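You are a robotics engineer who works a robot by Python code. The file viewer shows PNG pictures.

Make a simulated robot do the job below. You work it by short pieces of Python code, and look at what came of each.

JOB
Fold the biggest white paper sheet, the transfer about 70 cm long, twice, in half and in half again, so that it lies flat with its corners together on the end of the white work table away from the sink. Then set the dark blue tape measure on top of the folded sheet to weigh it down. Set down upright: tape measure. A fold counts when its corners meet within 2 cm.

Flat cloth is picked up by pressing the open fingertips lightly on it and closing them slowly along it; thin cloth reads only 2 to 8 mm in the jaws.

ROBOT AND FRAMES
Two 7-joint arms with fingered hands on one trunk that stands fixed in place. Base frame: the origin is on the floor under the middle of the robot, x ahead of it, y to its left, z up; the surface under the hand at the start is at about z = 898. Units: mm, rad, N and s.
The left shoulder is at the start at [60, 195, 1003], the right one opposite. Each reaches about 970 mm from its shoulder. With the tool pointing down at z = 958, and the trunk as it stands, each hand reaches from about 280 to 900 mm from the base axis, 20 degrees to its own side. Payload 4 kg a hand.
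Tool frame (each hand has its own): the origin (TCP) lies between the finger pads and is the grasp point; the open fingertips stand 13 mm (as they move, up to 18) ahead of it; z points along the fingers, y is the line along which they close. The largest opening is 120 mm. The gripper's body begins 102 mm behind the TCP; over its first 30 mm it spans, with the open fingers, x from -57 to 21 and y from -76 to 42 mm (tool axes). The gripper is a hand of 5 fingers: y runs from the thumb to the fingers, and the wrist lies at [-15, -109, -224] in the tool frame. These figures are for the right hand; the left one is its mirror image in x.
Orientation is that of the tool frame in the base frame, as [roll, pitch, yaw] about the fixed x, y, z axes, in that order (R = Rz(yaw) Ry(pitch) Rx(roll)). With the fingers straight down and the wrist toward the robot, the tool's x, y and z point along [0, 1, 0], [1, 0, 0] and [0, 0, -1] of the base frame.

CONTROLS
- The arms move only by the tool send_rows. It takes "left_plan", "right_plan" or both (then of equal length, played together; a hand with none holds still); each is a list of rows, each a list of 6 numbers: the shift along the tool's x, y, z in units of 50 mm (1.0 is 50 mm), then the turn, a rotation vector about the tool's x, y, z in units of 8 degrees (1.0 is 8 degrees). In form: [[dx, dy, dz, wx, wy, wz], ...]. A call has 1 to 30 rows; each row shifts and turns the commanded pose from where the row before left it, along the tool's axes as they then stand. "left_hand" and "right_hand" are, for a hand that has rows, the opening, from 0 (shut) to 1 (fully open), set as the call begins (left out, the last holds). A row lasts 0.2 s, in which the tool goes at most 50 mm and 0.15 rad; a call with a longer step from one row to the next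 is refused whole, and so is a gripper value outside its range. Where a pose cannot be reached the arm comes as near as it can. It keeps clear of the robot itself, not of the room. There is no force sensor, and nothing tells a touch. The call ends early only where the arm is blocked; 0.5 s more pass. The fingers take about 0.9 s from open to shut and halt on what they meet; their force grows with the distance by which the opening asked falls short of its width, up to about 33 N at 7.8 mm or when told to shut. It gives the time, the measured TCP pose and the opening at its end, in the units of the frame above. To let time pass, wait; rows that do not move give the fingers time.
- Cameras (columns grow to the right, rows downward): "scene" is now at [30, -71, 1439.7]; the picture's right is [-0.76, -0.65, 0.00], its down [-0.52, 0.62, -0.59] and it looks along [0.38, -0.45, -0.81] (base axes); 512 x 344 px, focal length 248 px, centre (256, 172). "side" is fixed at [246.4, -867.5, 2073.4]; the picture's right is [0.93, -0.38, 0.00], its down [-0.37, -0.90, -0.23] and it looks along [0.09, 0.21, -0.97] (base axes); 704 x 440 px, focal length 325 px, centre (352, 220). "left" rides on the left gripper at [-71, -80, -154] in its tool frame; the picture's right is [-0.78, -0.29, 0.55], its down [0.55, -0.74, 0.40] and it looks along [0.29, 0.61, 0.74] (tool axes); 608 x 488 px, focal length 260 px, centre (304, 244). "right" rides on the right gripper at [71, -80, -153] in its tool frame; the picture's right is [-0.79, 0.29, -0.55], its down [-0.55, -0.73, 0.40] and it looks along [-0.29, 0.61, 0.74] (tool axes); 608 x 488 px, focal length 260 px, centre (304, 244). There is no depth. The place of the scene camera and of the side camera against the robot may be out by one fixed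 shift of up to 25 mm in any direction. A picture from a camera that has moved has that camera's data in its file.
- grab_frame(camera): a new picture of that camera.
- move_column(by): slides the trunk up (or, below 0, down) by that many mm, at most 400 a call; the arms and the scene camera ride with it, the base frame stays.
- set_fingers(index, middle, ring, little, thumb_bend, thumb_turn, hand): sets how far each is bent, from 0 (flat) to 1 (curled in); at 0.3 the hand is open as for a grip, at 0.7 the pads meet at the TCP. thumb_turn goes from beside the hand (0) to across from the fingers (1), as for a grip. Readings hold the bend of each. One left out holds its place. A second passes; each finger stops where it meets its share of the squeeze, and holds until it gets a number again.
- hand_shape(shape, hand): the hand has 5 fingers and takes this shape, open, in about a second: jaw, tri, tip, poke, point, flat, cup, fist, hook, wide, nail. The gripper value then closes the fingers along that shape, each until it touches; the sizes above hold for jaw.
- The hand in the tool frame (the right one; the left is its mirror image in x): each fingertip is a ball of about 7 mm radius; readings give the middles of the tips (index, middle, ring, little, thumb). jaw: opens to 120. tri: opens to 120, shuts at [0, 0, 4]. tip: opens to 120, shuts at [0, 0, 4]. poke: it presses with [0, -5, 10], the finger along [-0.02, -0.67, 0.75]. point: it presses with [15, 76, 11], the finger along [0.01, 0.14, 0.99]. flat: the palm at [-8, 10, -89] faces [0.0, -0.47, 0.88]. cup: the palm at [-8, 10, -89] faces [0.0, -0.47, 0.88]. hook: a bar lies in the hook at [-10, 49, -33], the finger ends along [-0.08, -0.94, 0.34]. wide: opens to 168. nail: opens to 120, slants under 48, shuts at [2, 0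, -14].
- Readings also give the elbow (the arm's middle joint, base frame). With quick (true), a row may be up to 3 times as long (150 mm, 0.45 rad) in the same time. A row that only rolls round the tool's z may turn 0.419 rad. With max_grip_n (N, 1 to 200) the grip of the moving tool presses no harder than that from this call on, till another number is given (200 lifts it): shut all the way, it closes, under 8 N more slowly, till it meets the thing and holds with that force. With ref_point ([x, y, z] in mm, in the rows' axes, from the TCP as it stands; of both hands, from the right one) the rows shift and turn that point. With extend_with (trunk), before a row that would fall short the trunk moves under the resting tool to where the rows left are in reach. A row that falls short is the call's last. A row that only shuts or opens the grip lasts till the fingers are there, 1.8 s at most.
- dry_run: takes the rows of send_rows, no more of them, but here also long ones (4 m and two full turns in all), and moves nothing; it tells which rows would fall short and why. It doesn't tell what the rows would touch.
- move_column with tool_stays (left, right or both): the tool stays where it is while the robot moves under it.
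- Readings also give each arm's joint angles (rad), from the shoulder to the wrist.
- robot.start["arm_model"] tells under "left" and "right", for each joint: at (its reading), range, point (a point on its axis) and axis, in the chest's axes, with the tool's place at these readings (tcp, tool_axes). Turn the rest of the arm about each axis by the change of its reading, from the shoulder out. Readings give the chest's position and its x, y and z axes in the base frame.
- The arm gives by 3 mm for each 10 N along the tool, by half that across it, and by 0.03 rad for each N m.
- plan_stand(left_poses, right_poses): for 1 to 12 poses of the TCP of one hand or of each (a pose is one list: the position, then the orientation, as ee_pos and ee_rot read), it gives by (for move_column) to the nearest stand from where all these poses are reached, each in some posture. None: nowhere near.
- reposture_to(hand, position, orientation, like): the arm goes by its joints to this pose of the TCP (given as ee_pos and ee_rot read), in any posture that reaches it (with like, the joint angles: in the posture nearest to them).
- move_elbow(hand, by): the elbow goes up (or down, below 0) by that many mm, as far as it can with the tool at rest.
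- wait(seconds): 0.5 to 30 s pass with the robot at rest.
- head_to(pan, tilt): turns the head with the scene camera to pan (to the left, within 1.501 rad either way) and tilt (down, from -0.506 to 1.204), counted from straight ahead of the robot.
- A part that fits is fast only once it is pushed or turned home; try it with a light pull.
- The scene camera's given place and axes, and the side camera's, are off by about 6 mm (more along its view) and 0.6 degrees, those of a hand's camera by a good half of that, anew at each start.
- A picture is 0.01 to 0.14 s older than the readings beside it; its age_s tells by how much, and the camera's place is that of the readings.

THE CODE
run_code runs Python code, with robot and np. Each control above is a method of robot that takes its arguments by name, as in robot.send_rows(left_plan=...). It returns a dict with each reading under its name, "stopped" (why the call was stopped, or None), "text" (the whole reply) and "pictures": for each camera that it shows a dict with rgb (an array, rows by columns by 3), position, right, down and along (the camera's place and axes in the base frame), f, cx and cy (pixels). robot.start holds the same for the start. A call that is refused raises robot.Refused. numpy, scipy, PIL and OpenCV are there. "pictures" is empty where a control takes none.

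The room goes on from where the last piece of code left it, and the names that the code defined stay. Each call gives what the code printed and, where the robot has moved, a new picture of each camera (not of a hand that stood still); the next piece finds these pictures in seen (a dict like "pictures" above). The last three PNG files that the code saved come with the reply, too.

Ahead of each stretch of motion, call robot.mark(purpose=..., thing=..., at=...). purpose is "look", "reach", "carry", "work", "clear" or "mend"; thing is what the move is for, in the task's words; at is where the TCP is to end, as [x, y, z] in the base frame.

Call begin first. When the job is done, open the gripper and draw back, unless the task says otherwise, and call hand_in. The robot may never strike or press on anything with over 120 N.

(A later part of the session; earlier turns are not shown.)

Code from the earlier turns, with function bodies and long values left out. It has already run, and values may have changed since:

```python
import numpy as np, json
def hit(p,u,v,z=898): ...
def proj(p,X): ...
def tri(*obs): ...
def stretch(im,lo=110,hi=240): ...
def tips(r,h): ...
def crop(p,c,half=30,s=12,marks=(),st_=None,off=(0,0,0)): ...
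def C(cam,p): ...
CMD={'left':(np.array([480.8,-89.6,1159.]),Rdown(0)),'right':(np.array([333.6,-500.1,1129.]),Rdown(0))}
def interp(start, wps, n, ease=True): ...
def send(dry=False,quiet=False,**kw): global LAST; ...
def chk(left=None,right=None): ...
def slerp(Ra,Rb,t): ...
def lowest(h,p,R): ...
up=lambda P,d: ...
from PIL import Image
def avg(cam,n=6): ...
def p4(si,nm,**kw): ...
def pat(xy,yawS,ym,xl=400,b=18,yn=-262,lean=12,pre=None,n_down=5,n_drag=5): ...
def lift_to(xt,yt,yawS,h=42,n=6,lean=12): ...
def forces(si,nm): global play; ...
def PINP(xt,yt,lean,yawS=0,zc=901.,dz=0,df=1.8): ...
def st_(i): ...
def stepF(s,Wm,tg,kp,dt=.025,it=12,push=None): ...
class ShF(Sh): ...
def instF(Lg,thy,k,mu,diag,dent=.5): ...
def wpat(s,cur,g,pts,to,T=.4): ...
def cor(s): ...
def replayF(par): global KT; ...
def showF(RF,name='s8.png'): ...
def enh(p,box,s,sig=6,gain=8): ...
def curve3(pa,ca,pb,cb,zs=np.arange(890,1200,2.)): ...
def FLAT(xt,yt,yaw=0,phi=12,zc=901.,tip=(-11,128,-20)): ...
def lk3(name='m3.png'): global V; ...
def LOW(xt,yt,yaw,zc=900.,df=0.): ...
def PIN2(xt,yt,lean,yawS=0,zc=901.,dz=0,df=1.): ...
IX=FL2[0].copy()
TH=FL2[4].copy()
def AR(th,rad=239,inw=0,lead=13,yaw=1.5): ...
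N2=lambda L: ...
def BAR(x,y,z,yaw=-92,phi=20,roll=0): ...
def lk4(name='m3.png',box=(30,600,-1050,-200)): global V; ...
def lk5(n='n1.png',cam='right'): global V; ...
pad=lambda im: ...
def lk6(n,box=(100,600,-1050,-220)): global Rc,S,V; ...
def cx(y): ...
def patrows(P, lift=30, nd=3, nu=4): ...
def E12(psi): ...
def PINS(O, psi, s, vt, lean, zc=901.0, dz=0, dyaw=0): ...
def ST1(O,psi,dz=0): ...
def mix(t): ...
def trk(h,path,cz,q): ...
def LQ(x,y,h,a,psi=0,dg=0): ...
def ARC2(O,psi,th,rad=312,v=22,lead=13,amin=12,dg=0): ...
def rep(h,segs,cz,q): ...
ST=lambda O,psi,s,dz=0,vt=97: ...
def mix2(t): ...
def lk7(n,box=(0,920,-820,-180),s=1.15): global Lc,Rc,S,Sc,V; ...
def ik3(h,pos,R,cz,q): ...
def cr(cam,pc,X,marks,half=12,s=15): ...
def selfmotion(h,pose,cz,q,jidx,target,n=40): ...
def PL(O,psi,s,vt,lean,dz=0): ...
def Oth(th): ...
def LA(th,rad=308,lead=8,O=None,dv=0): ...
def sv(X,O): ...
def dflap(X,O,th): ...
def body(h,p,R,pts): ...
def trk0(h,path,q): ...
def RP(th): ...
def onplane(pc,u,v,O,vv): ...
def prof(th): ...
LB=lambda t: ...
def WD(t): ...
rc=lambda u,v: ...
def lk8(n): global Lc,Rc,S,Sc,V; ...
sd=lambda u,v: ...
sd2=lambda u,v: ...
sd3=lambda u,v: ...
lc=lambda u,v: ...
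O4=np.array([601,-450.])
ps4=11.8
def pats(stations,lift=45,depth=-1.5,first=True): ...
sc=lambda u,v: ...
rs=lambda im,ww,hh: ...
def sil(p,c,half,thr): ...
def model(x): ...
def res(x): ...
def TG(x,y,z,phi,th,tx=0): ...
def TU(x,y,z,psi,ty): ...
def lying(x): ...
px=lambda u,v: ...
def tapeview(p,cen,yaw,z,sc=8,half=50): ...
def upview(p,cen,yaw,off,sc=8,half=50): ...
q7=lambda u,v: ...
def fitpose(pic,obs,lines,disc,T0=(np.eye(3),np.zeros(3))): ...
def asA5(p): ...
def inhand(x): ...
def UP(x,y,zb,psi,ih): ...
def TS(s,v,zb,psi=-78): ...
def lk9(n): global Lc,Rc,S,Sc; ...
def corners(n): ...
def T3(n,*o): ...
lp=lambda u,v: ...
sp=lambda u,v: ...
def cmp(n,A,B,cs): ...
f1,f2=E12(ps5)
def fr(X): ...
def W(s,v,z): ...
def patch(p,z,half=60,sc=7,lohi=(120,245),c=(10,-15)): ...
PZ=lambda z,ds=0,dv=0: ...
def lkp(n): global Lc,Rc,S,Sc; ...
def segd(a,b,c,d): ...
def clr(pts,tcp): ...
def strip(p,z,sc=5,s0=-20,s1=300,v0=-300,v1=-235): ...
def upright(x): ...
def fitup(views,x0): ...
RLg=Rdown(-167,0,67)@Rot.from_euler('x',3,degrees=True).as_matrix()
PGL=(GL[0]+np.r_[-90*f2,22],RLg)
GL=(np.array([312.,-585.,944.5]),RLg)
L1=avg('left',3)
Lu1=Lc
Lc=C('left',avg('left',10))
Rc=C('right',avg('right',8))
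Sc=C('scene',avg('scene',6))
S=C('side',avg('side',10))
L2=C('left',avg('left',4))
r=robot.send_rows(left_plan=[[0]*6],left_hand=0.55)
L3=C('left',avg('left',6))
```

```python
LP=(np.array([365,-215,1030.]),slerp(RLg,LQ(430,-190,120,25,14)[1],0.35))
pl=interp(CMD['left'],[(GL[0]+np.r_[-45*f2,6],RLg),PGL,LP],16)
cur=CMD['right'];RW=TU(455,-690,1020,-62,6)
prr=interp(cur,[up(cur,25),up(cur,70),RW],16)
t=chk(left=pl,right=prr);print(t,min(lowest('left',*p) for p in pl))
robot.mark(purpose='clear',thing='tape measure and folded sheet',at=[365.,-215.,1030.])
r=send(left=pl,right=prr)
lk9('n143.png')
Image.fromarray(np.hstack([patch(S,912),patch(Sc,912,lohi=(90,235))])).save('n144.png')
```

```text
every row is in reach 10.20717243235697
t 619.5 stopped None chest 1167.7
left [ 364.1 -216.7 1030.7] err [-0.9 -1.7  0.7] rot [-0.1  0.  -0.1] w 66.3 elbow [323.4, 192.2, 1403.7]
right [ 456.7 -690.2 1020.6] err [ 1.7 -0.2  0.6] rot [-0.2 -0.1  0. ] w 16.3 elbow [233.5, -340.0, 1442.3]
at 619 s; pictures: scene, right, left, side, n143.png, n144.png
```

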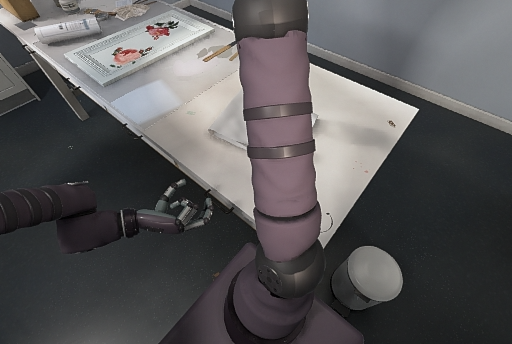

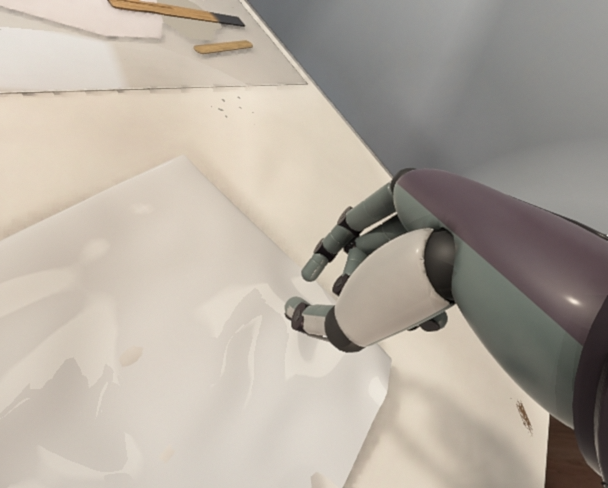

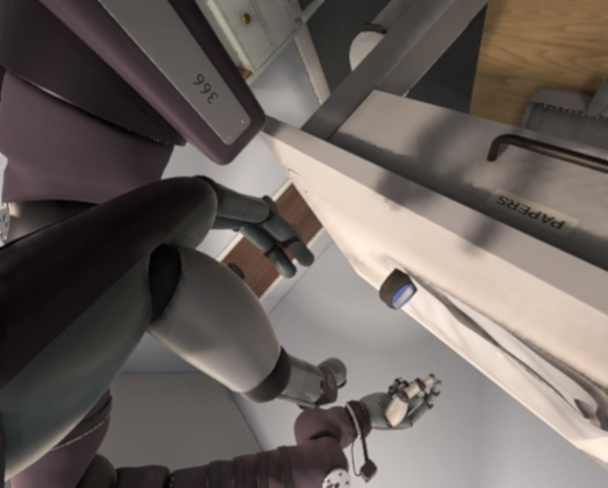

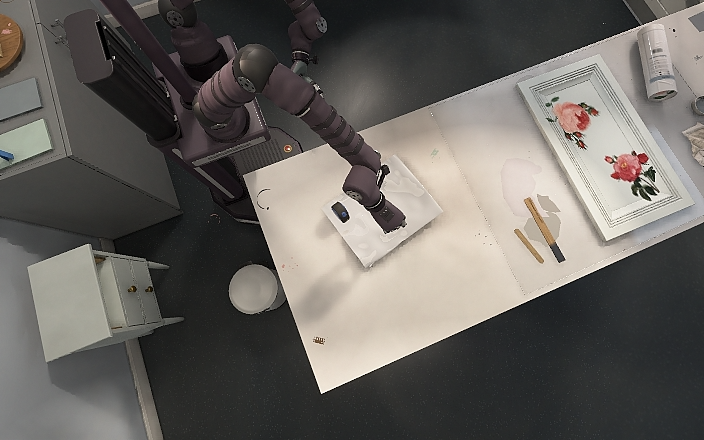

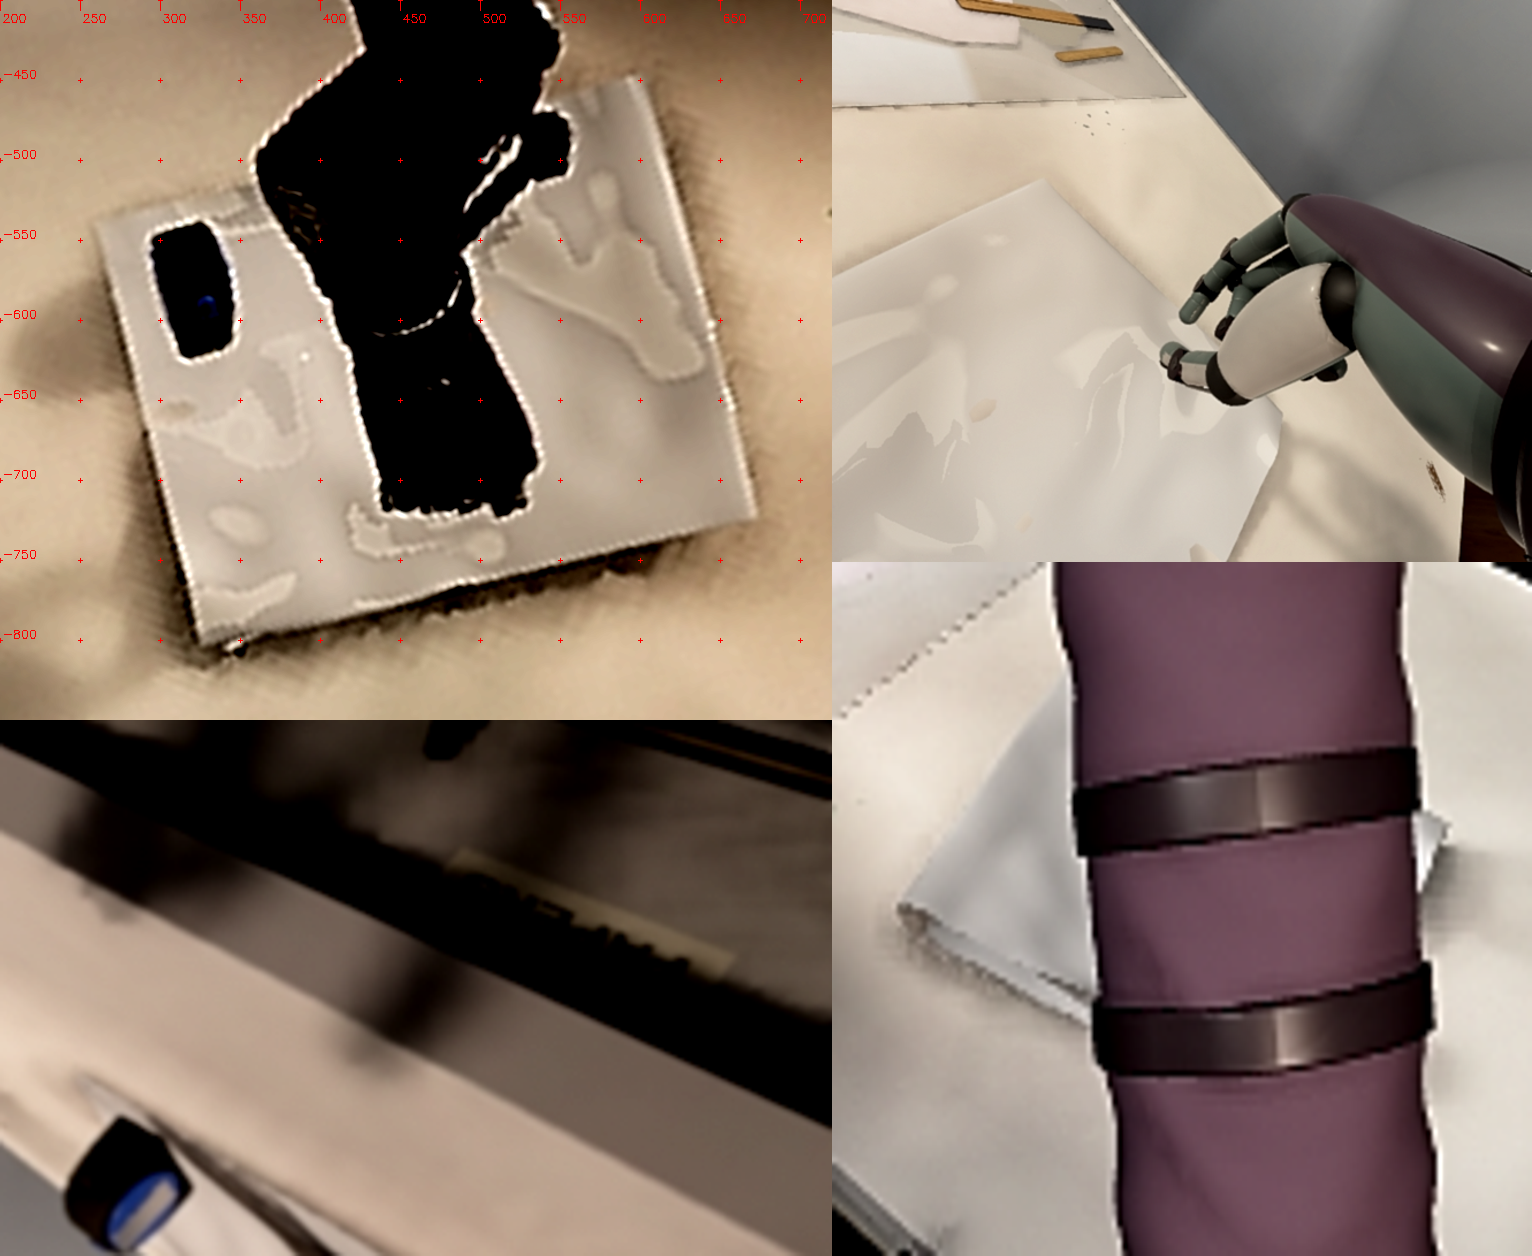

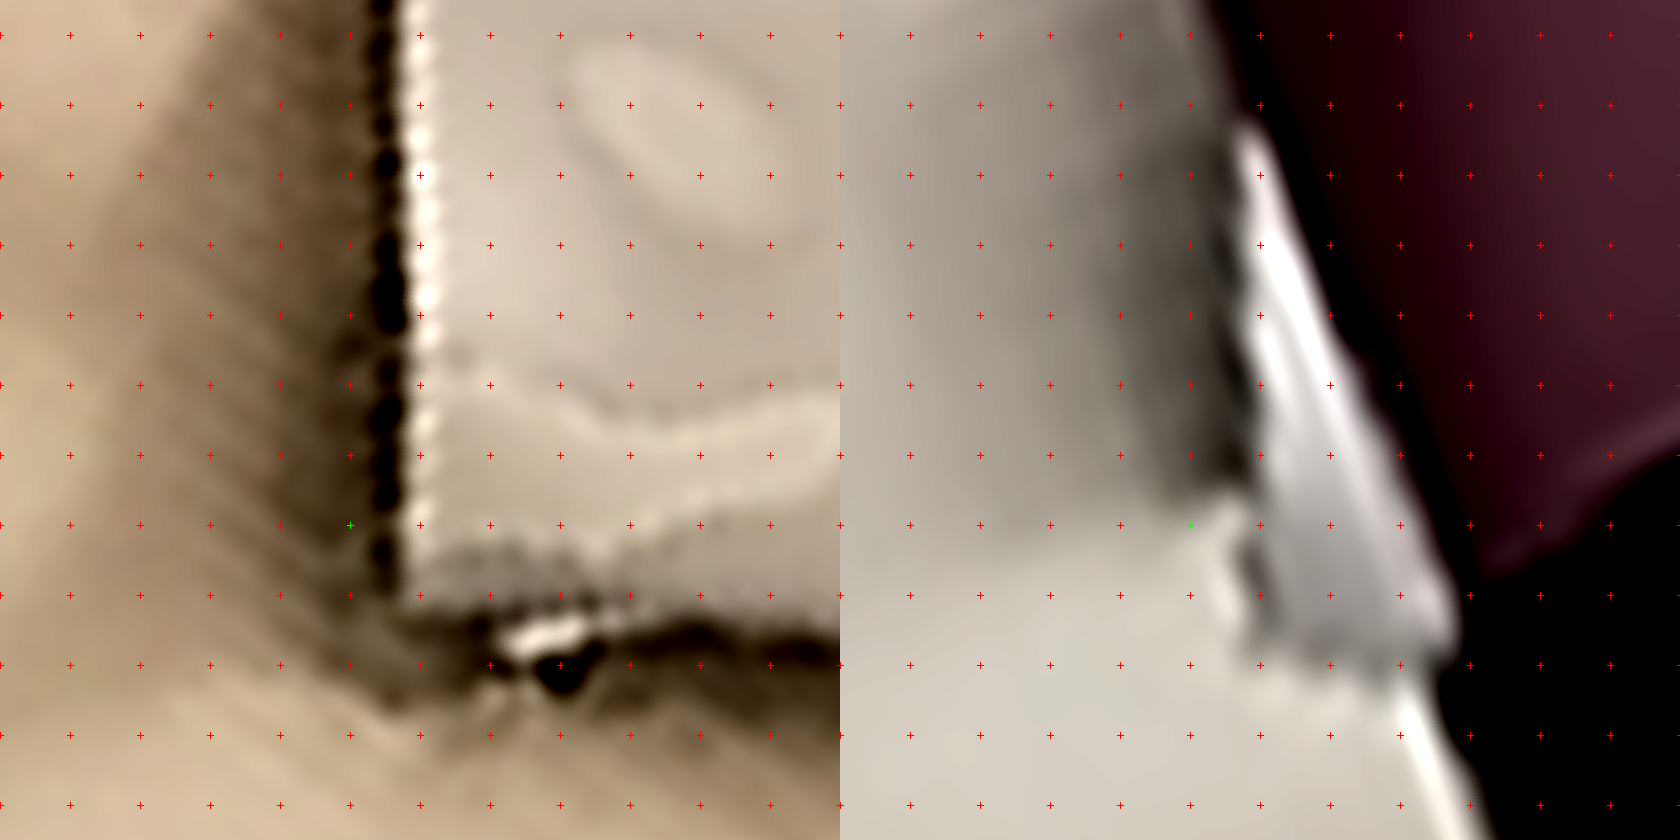

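```python
lk9('n145.png')
Image.fromarray(rs(stretch(Lc['rgb'],40,240),1216,976)).save('n146.png')
Image.fromarray(rs(stretch(Rc['rgb'],40,240),1216,976)).save('n147.png')
print(O4,ps4,IX,TH)
```

```text
[ 601. -450.] 11.8 [ 7.  72.8  3. ] [  2.5 -84.6  -7.6]
at 619 s; pictures: n145.png, n146.png, n147.png
```

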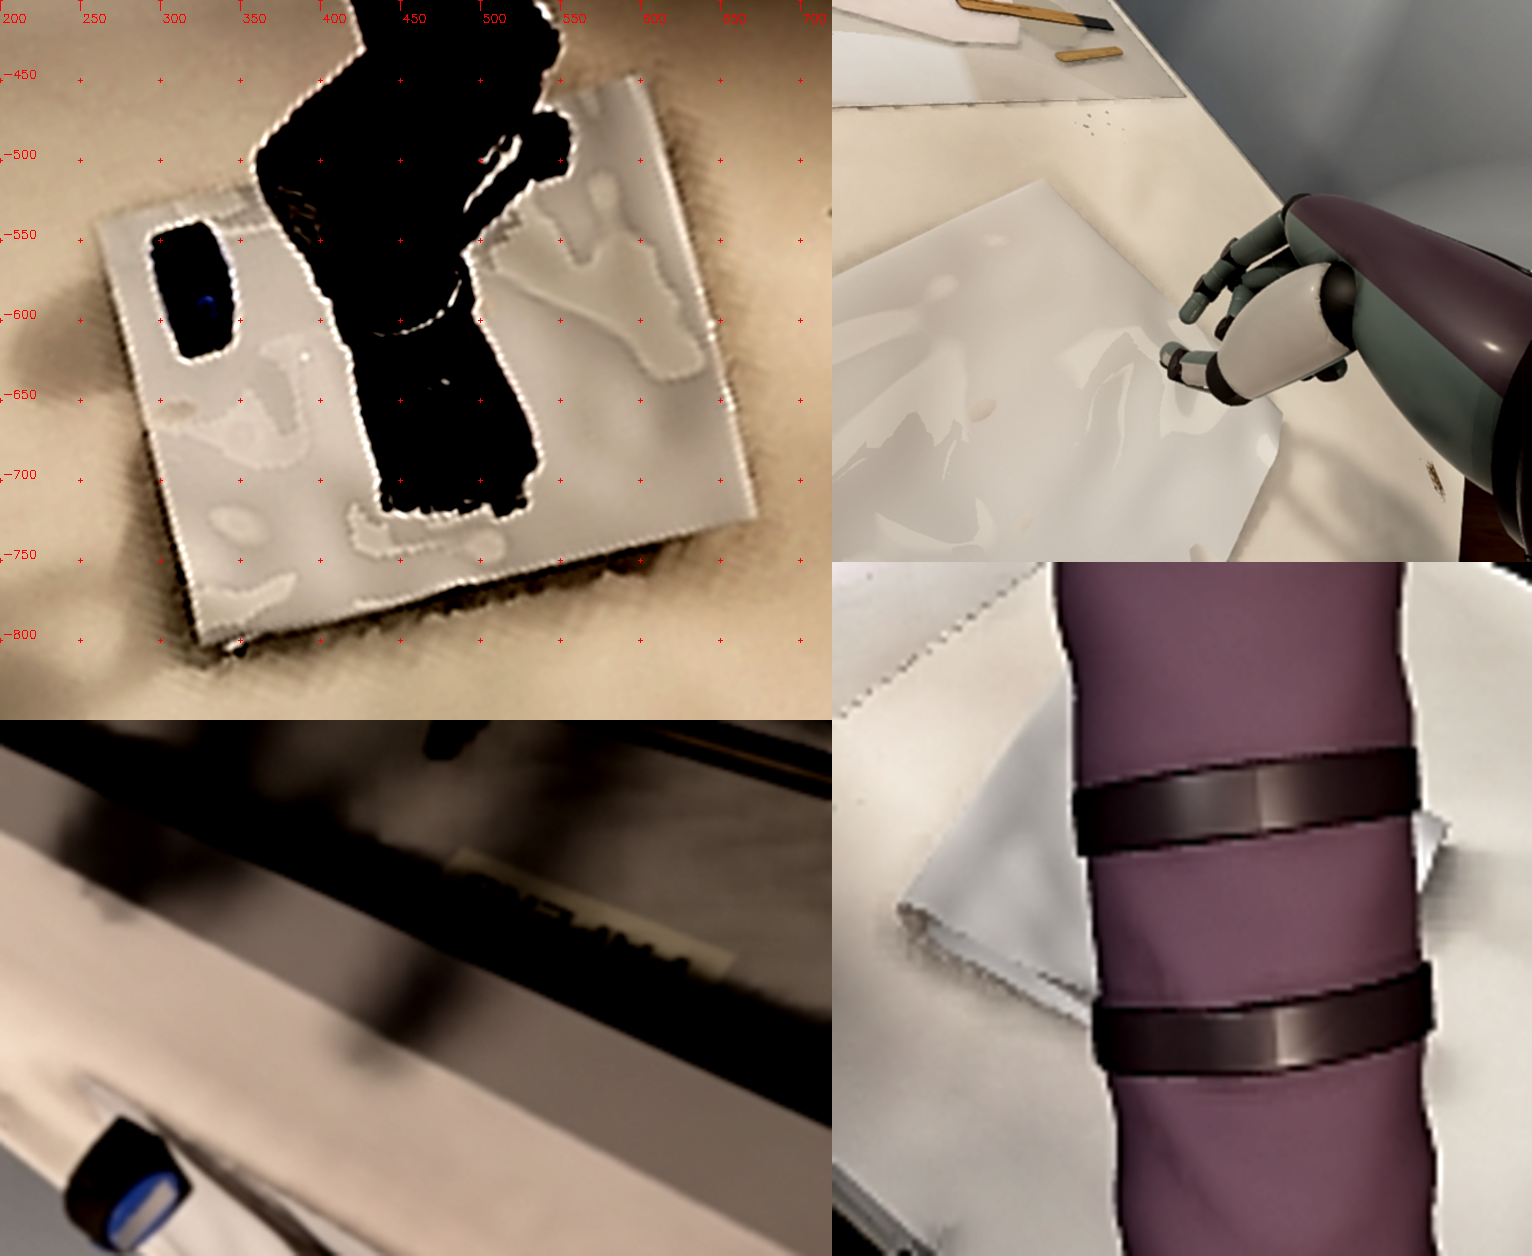

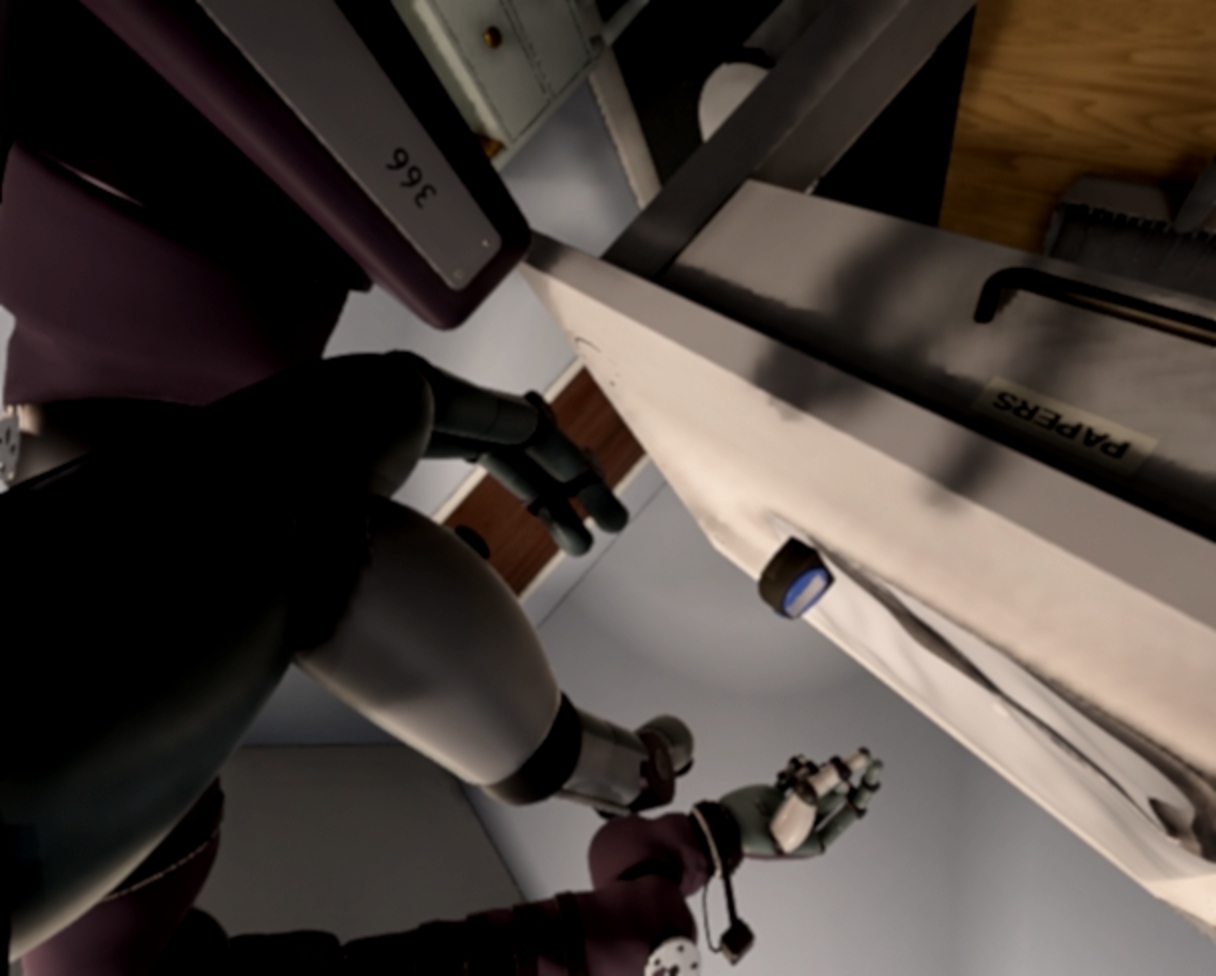

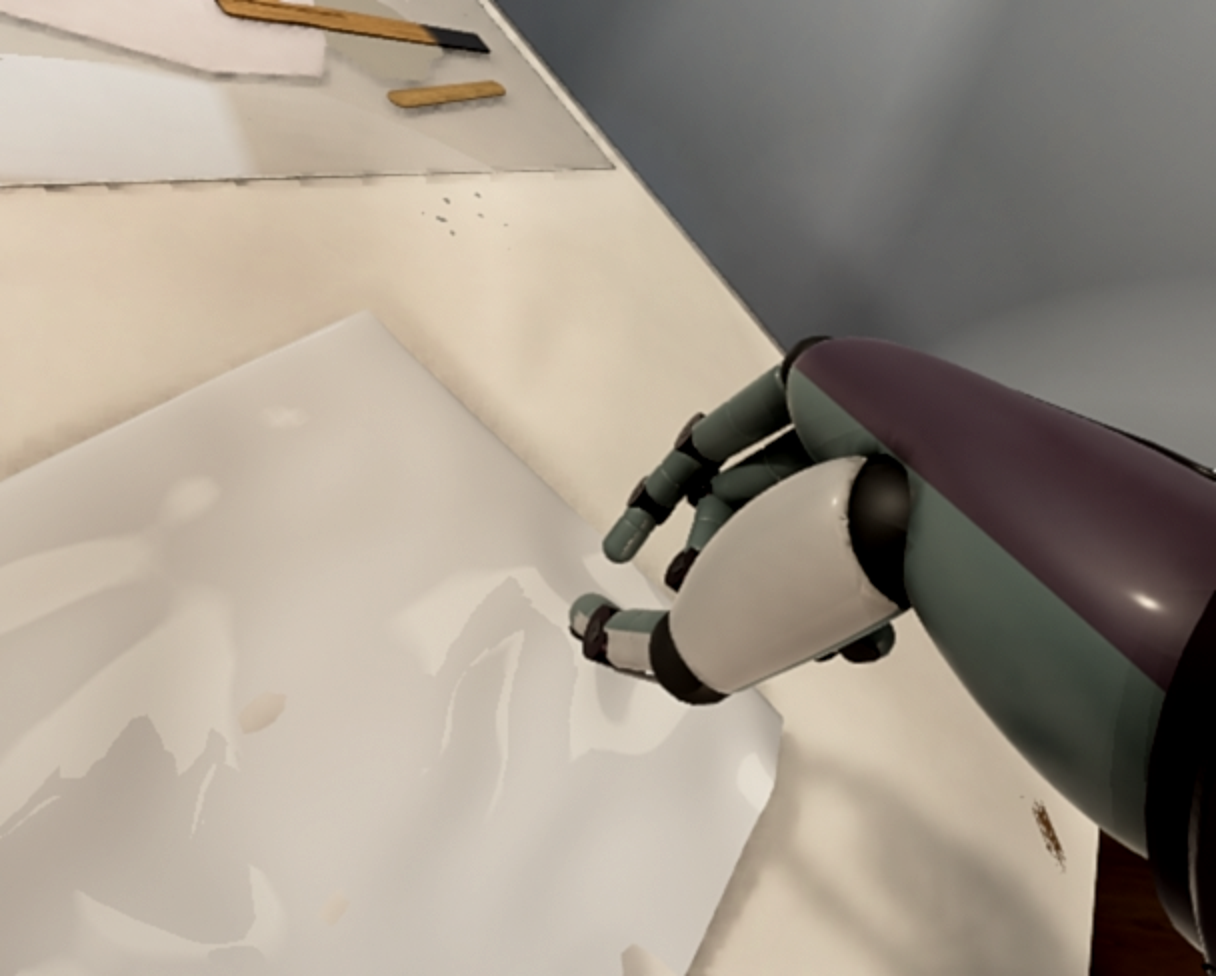

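```python
def sp(x,y): return proj(S,np.array([x,y,899.]))
pM=sp(673,-723);pO=sp(602,-449);pN=sp(325,-802)
print('M',tri((S,*pM),(Rc,184,155)))
print('N',tri((S,*pN),(Rc,389,357),(Sc,318.5,116.3)))
print('N',tri((S,*pN),(Rc,389,357)))
a=crop(Sc,(215,140),20,16,st_='auto');b=crop(Lc,(585,415),23,14,st_='auto');c=crop(Sc,(315,118),20,16,st_='auto');d=crop(Rc,(385,365),20,16,st_='auto')
Image.fromarray(np.vstack([np.hstack([a,rs(b,640,640)]),np.hstack([c,d])])).save('n148.png')
```

```text
M (array([ 658.3, -727.9,  937.6]), [array([-0.1,  0.1]), array([-0.3, -0.3])])
N (array([ 324.7, -804.6,  913.2]), [array([0.4, 0.4]), array([0. , 2.4]), array([-0.3, -0.2])])
N (array([ 325.7, -804.1,  915.2]), [array([0.6, 0.1]), array([0.5, 1.9])])
at 619 s; pictures: n148.png
```

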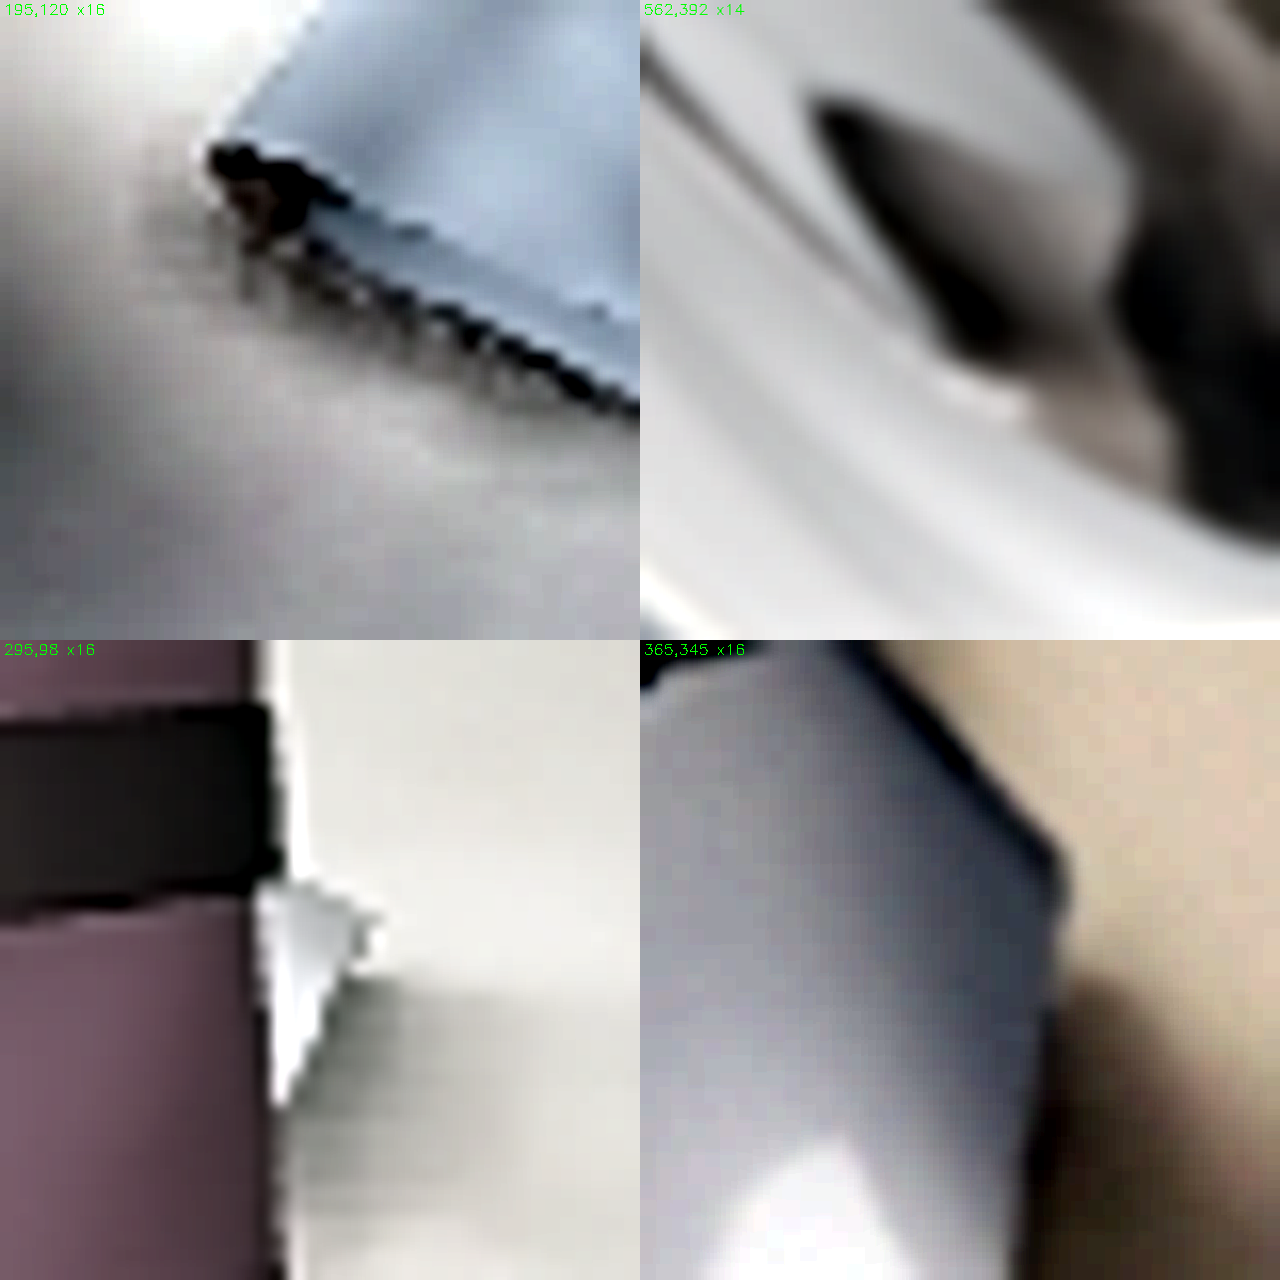

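```python
print('O',tri((S,*pO),(Sc,208.5,129.2)))
import os,glob,time
fs=sorted(glob.glob('n1[0-4]*.png'),key=os.path.getmtime)
print(os.getcwd(),[(f,Image.open(f).size) for f in fs][-60:])
print(list(globals().keys())[-150:])
```

```text
O (array([ 591.6, -461. ,  932.3]), [array([-0.,  0.]), array([-0.,  0.])])
/workdir/runs/start0 [('n10.png', (1300, 996)), ('n11.png', (1680, 840)), ('n12.png', (990, 990)), ('n13.png', (1300, 996)), ('n14.png', (1300, 996)), ('n100.png', (1600, 800)), ('n101.png', (1600, 800)), ('n102.png', (1680, 840)), ('n103.png', (1680, 840)), ('n104.png', (1680, 840)), ('n105.png', (1532, 1244)), ('n106.png', (1532, 1256)), ('n107.png', (1800, 1200)), ('n108.png', (1400, 1400)), ('n109.png', (1532, 1256)), ('n110.png', (1800, 1200)), ('n111.png', (1543, 900)), ('n112.png', (1200, 1200)), ('n113.png', (1532, 1256)), ('n114.png', (1800, 1200)), ('n115.png', (1760, 880)), ('n116.png', (1532, 1256)), ('n117.png', (1680, 1680)), ('n118.png', (1532, 1256)), ('n119.png', (1680, 1680)), ('n120.png', (1760, 880)), ('n121.png', (1532, 1256)), ('n122.png', (1680, 1680)), ('n123.png', (1760, 880)), ('n124.png', (1532, 1256)), ('n125.png', (1800, 1200)), ('n126.png', (1680, 840)), ('n127.png', (1680, 840)), ('n128.png', (980, 980)), ('n129.png', (1680, 1382)), ('n130.png', (1680, 1382)), ('n131.png', (1680, 1382)), ('n132.png', (1680, 1382)), ('n133.png', (1680, 1382)), ('n134.png', (1680, 840)), ('n135.png', (1600, 975)), ('n136.png', (1600, 1400)), ('n137.png', (1680, 840)), ('n138.png', (1800, 1440)), ('n139.png', (1760, 880)), ('n140.png', (1680, 1680)), ('n141.png', (1600, 800)), ('n142.png', (1680, 1680)), ('n143.png', (1532, 1256)), ('n144.png', (1680, 840)), ('n145.png', (1532, 1256)), ('n146.png', (1216, 976)), ('n147.png', (1216, 976)), ('n148.png',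 (1280, 1280))]
['PLC', 'car', 'eul', 'TP2', 'TP3', 'PG1', 'p1', 'D1', 'G2', 'TU', 'segs', 'U1', 'U2', 'U3', 'U4', 'Rl', 'Rr_', 'mk', 'mr', 'KN', 'ref', 'TP4', 'lying', 'ML', 'A2', 'A3', 'A4', 'tapeview', 'upview', 'cen2', 'ea', 'ec', 'A5', 'G2b', 'B2', 'q7', 'PTS', 'X5', 'LN5', 'disc5', 'DC', 'fitpose', 'ea3', 'ec3', 'B3', 'asA5', 'R5', 'p5', 'x2', 'x3', 'e3', 'e_', 'inhand', 'bt', 'ax', 'UP', 'IH', 'Sc0', 'Lc0', 'B4', 'x4', 'e4', 'TS', 'lk9', 'corners', 'T3', 'Sc1', 'Lc1', 'lp', 't4', 'Sc2', 'Lc2', 'Rc2', 'cmp', 'Rc3', 'Sc4', 'S4', 'Lc4', 'Rc4', 'Sc5', 'S5', 'Lc5', 'Rc5', 'Sc6', 'S6', 'Lc6', 'Rc6', 'Nw', 'Fw', 'Cw', 'Ow', 'ps5', 'f1', 'f2', 'HV', 'neutral', 'back', 'W1', 'Sc7', 'S7', 'Lc7', 'Rc7', 'O5', 'fr', 'patch', 'Pt', 'Pi', 'span', 'az', 'PZ', 'lkp', 'Rp0', 'Scp0', 'Lcp0', 'Rn', 'PP', 'ix', 'PP2', 'Ra', 'Rp1', 'Scp1', 'Lcp1', 'qr', 'ql', 'segd', 'clr', 'TC', 'ty', 'm_', 'strip', 'upright', 'fitup', 'TG2', 'pg', 'PGL', 'RLg', 'MU', 'L0', 'L1', 'Lu1', 'Lu2', 'zs', 'L2', 'L3', 'RW', 'prr', 'pM', 'pO', 'pN', 'fs']
at 619 s; pictures: none, as the robot has not moved
```

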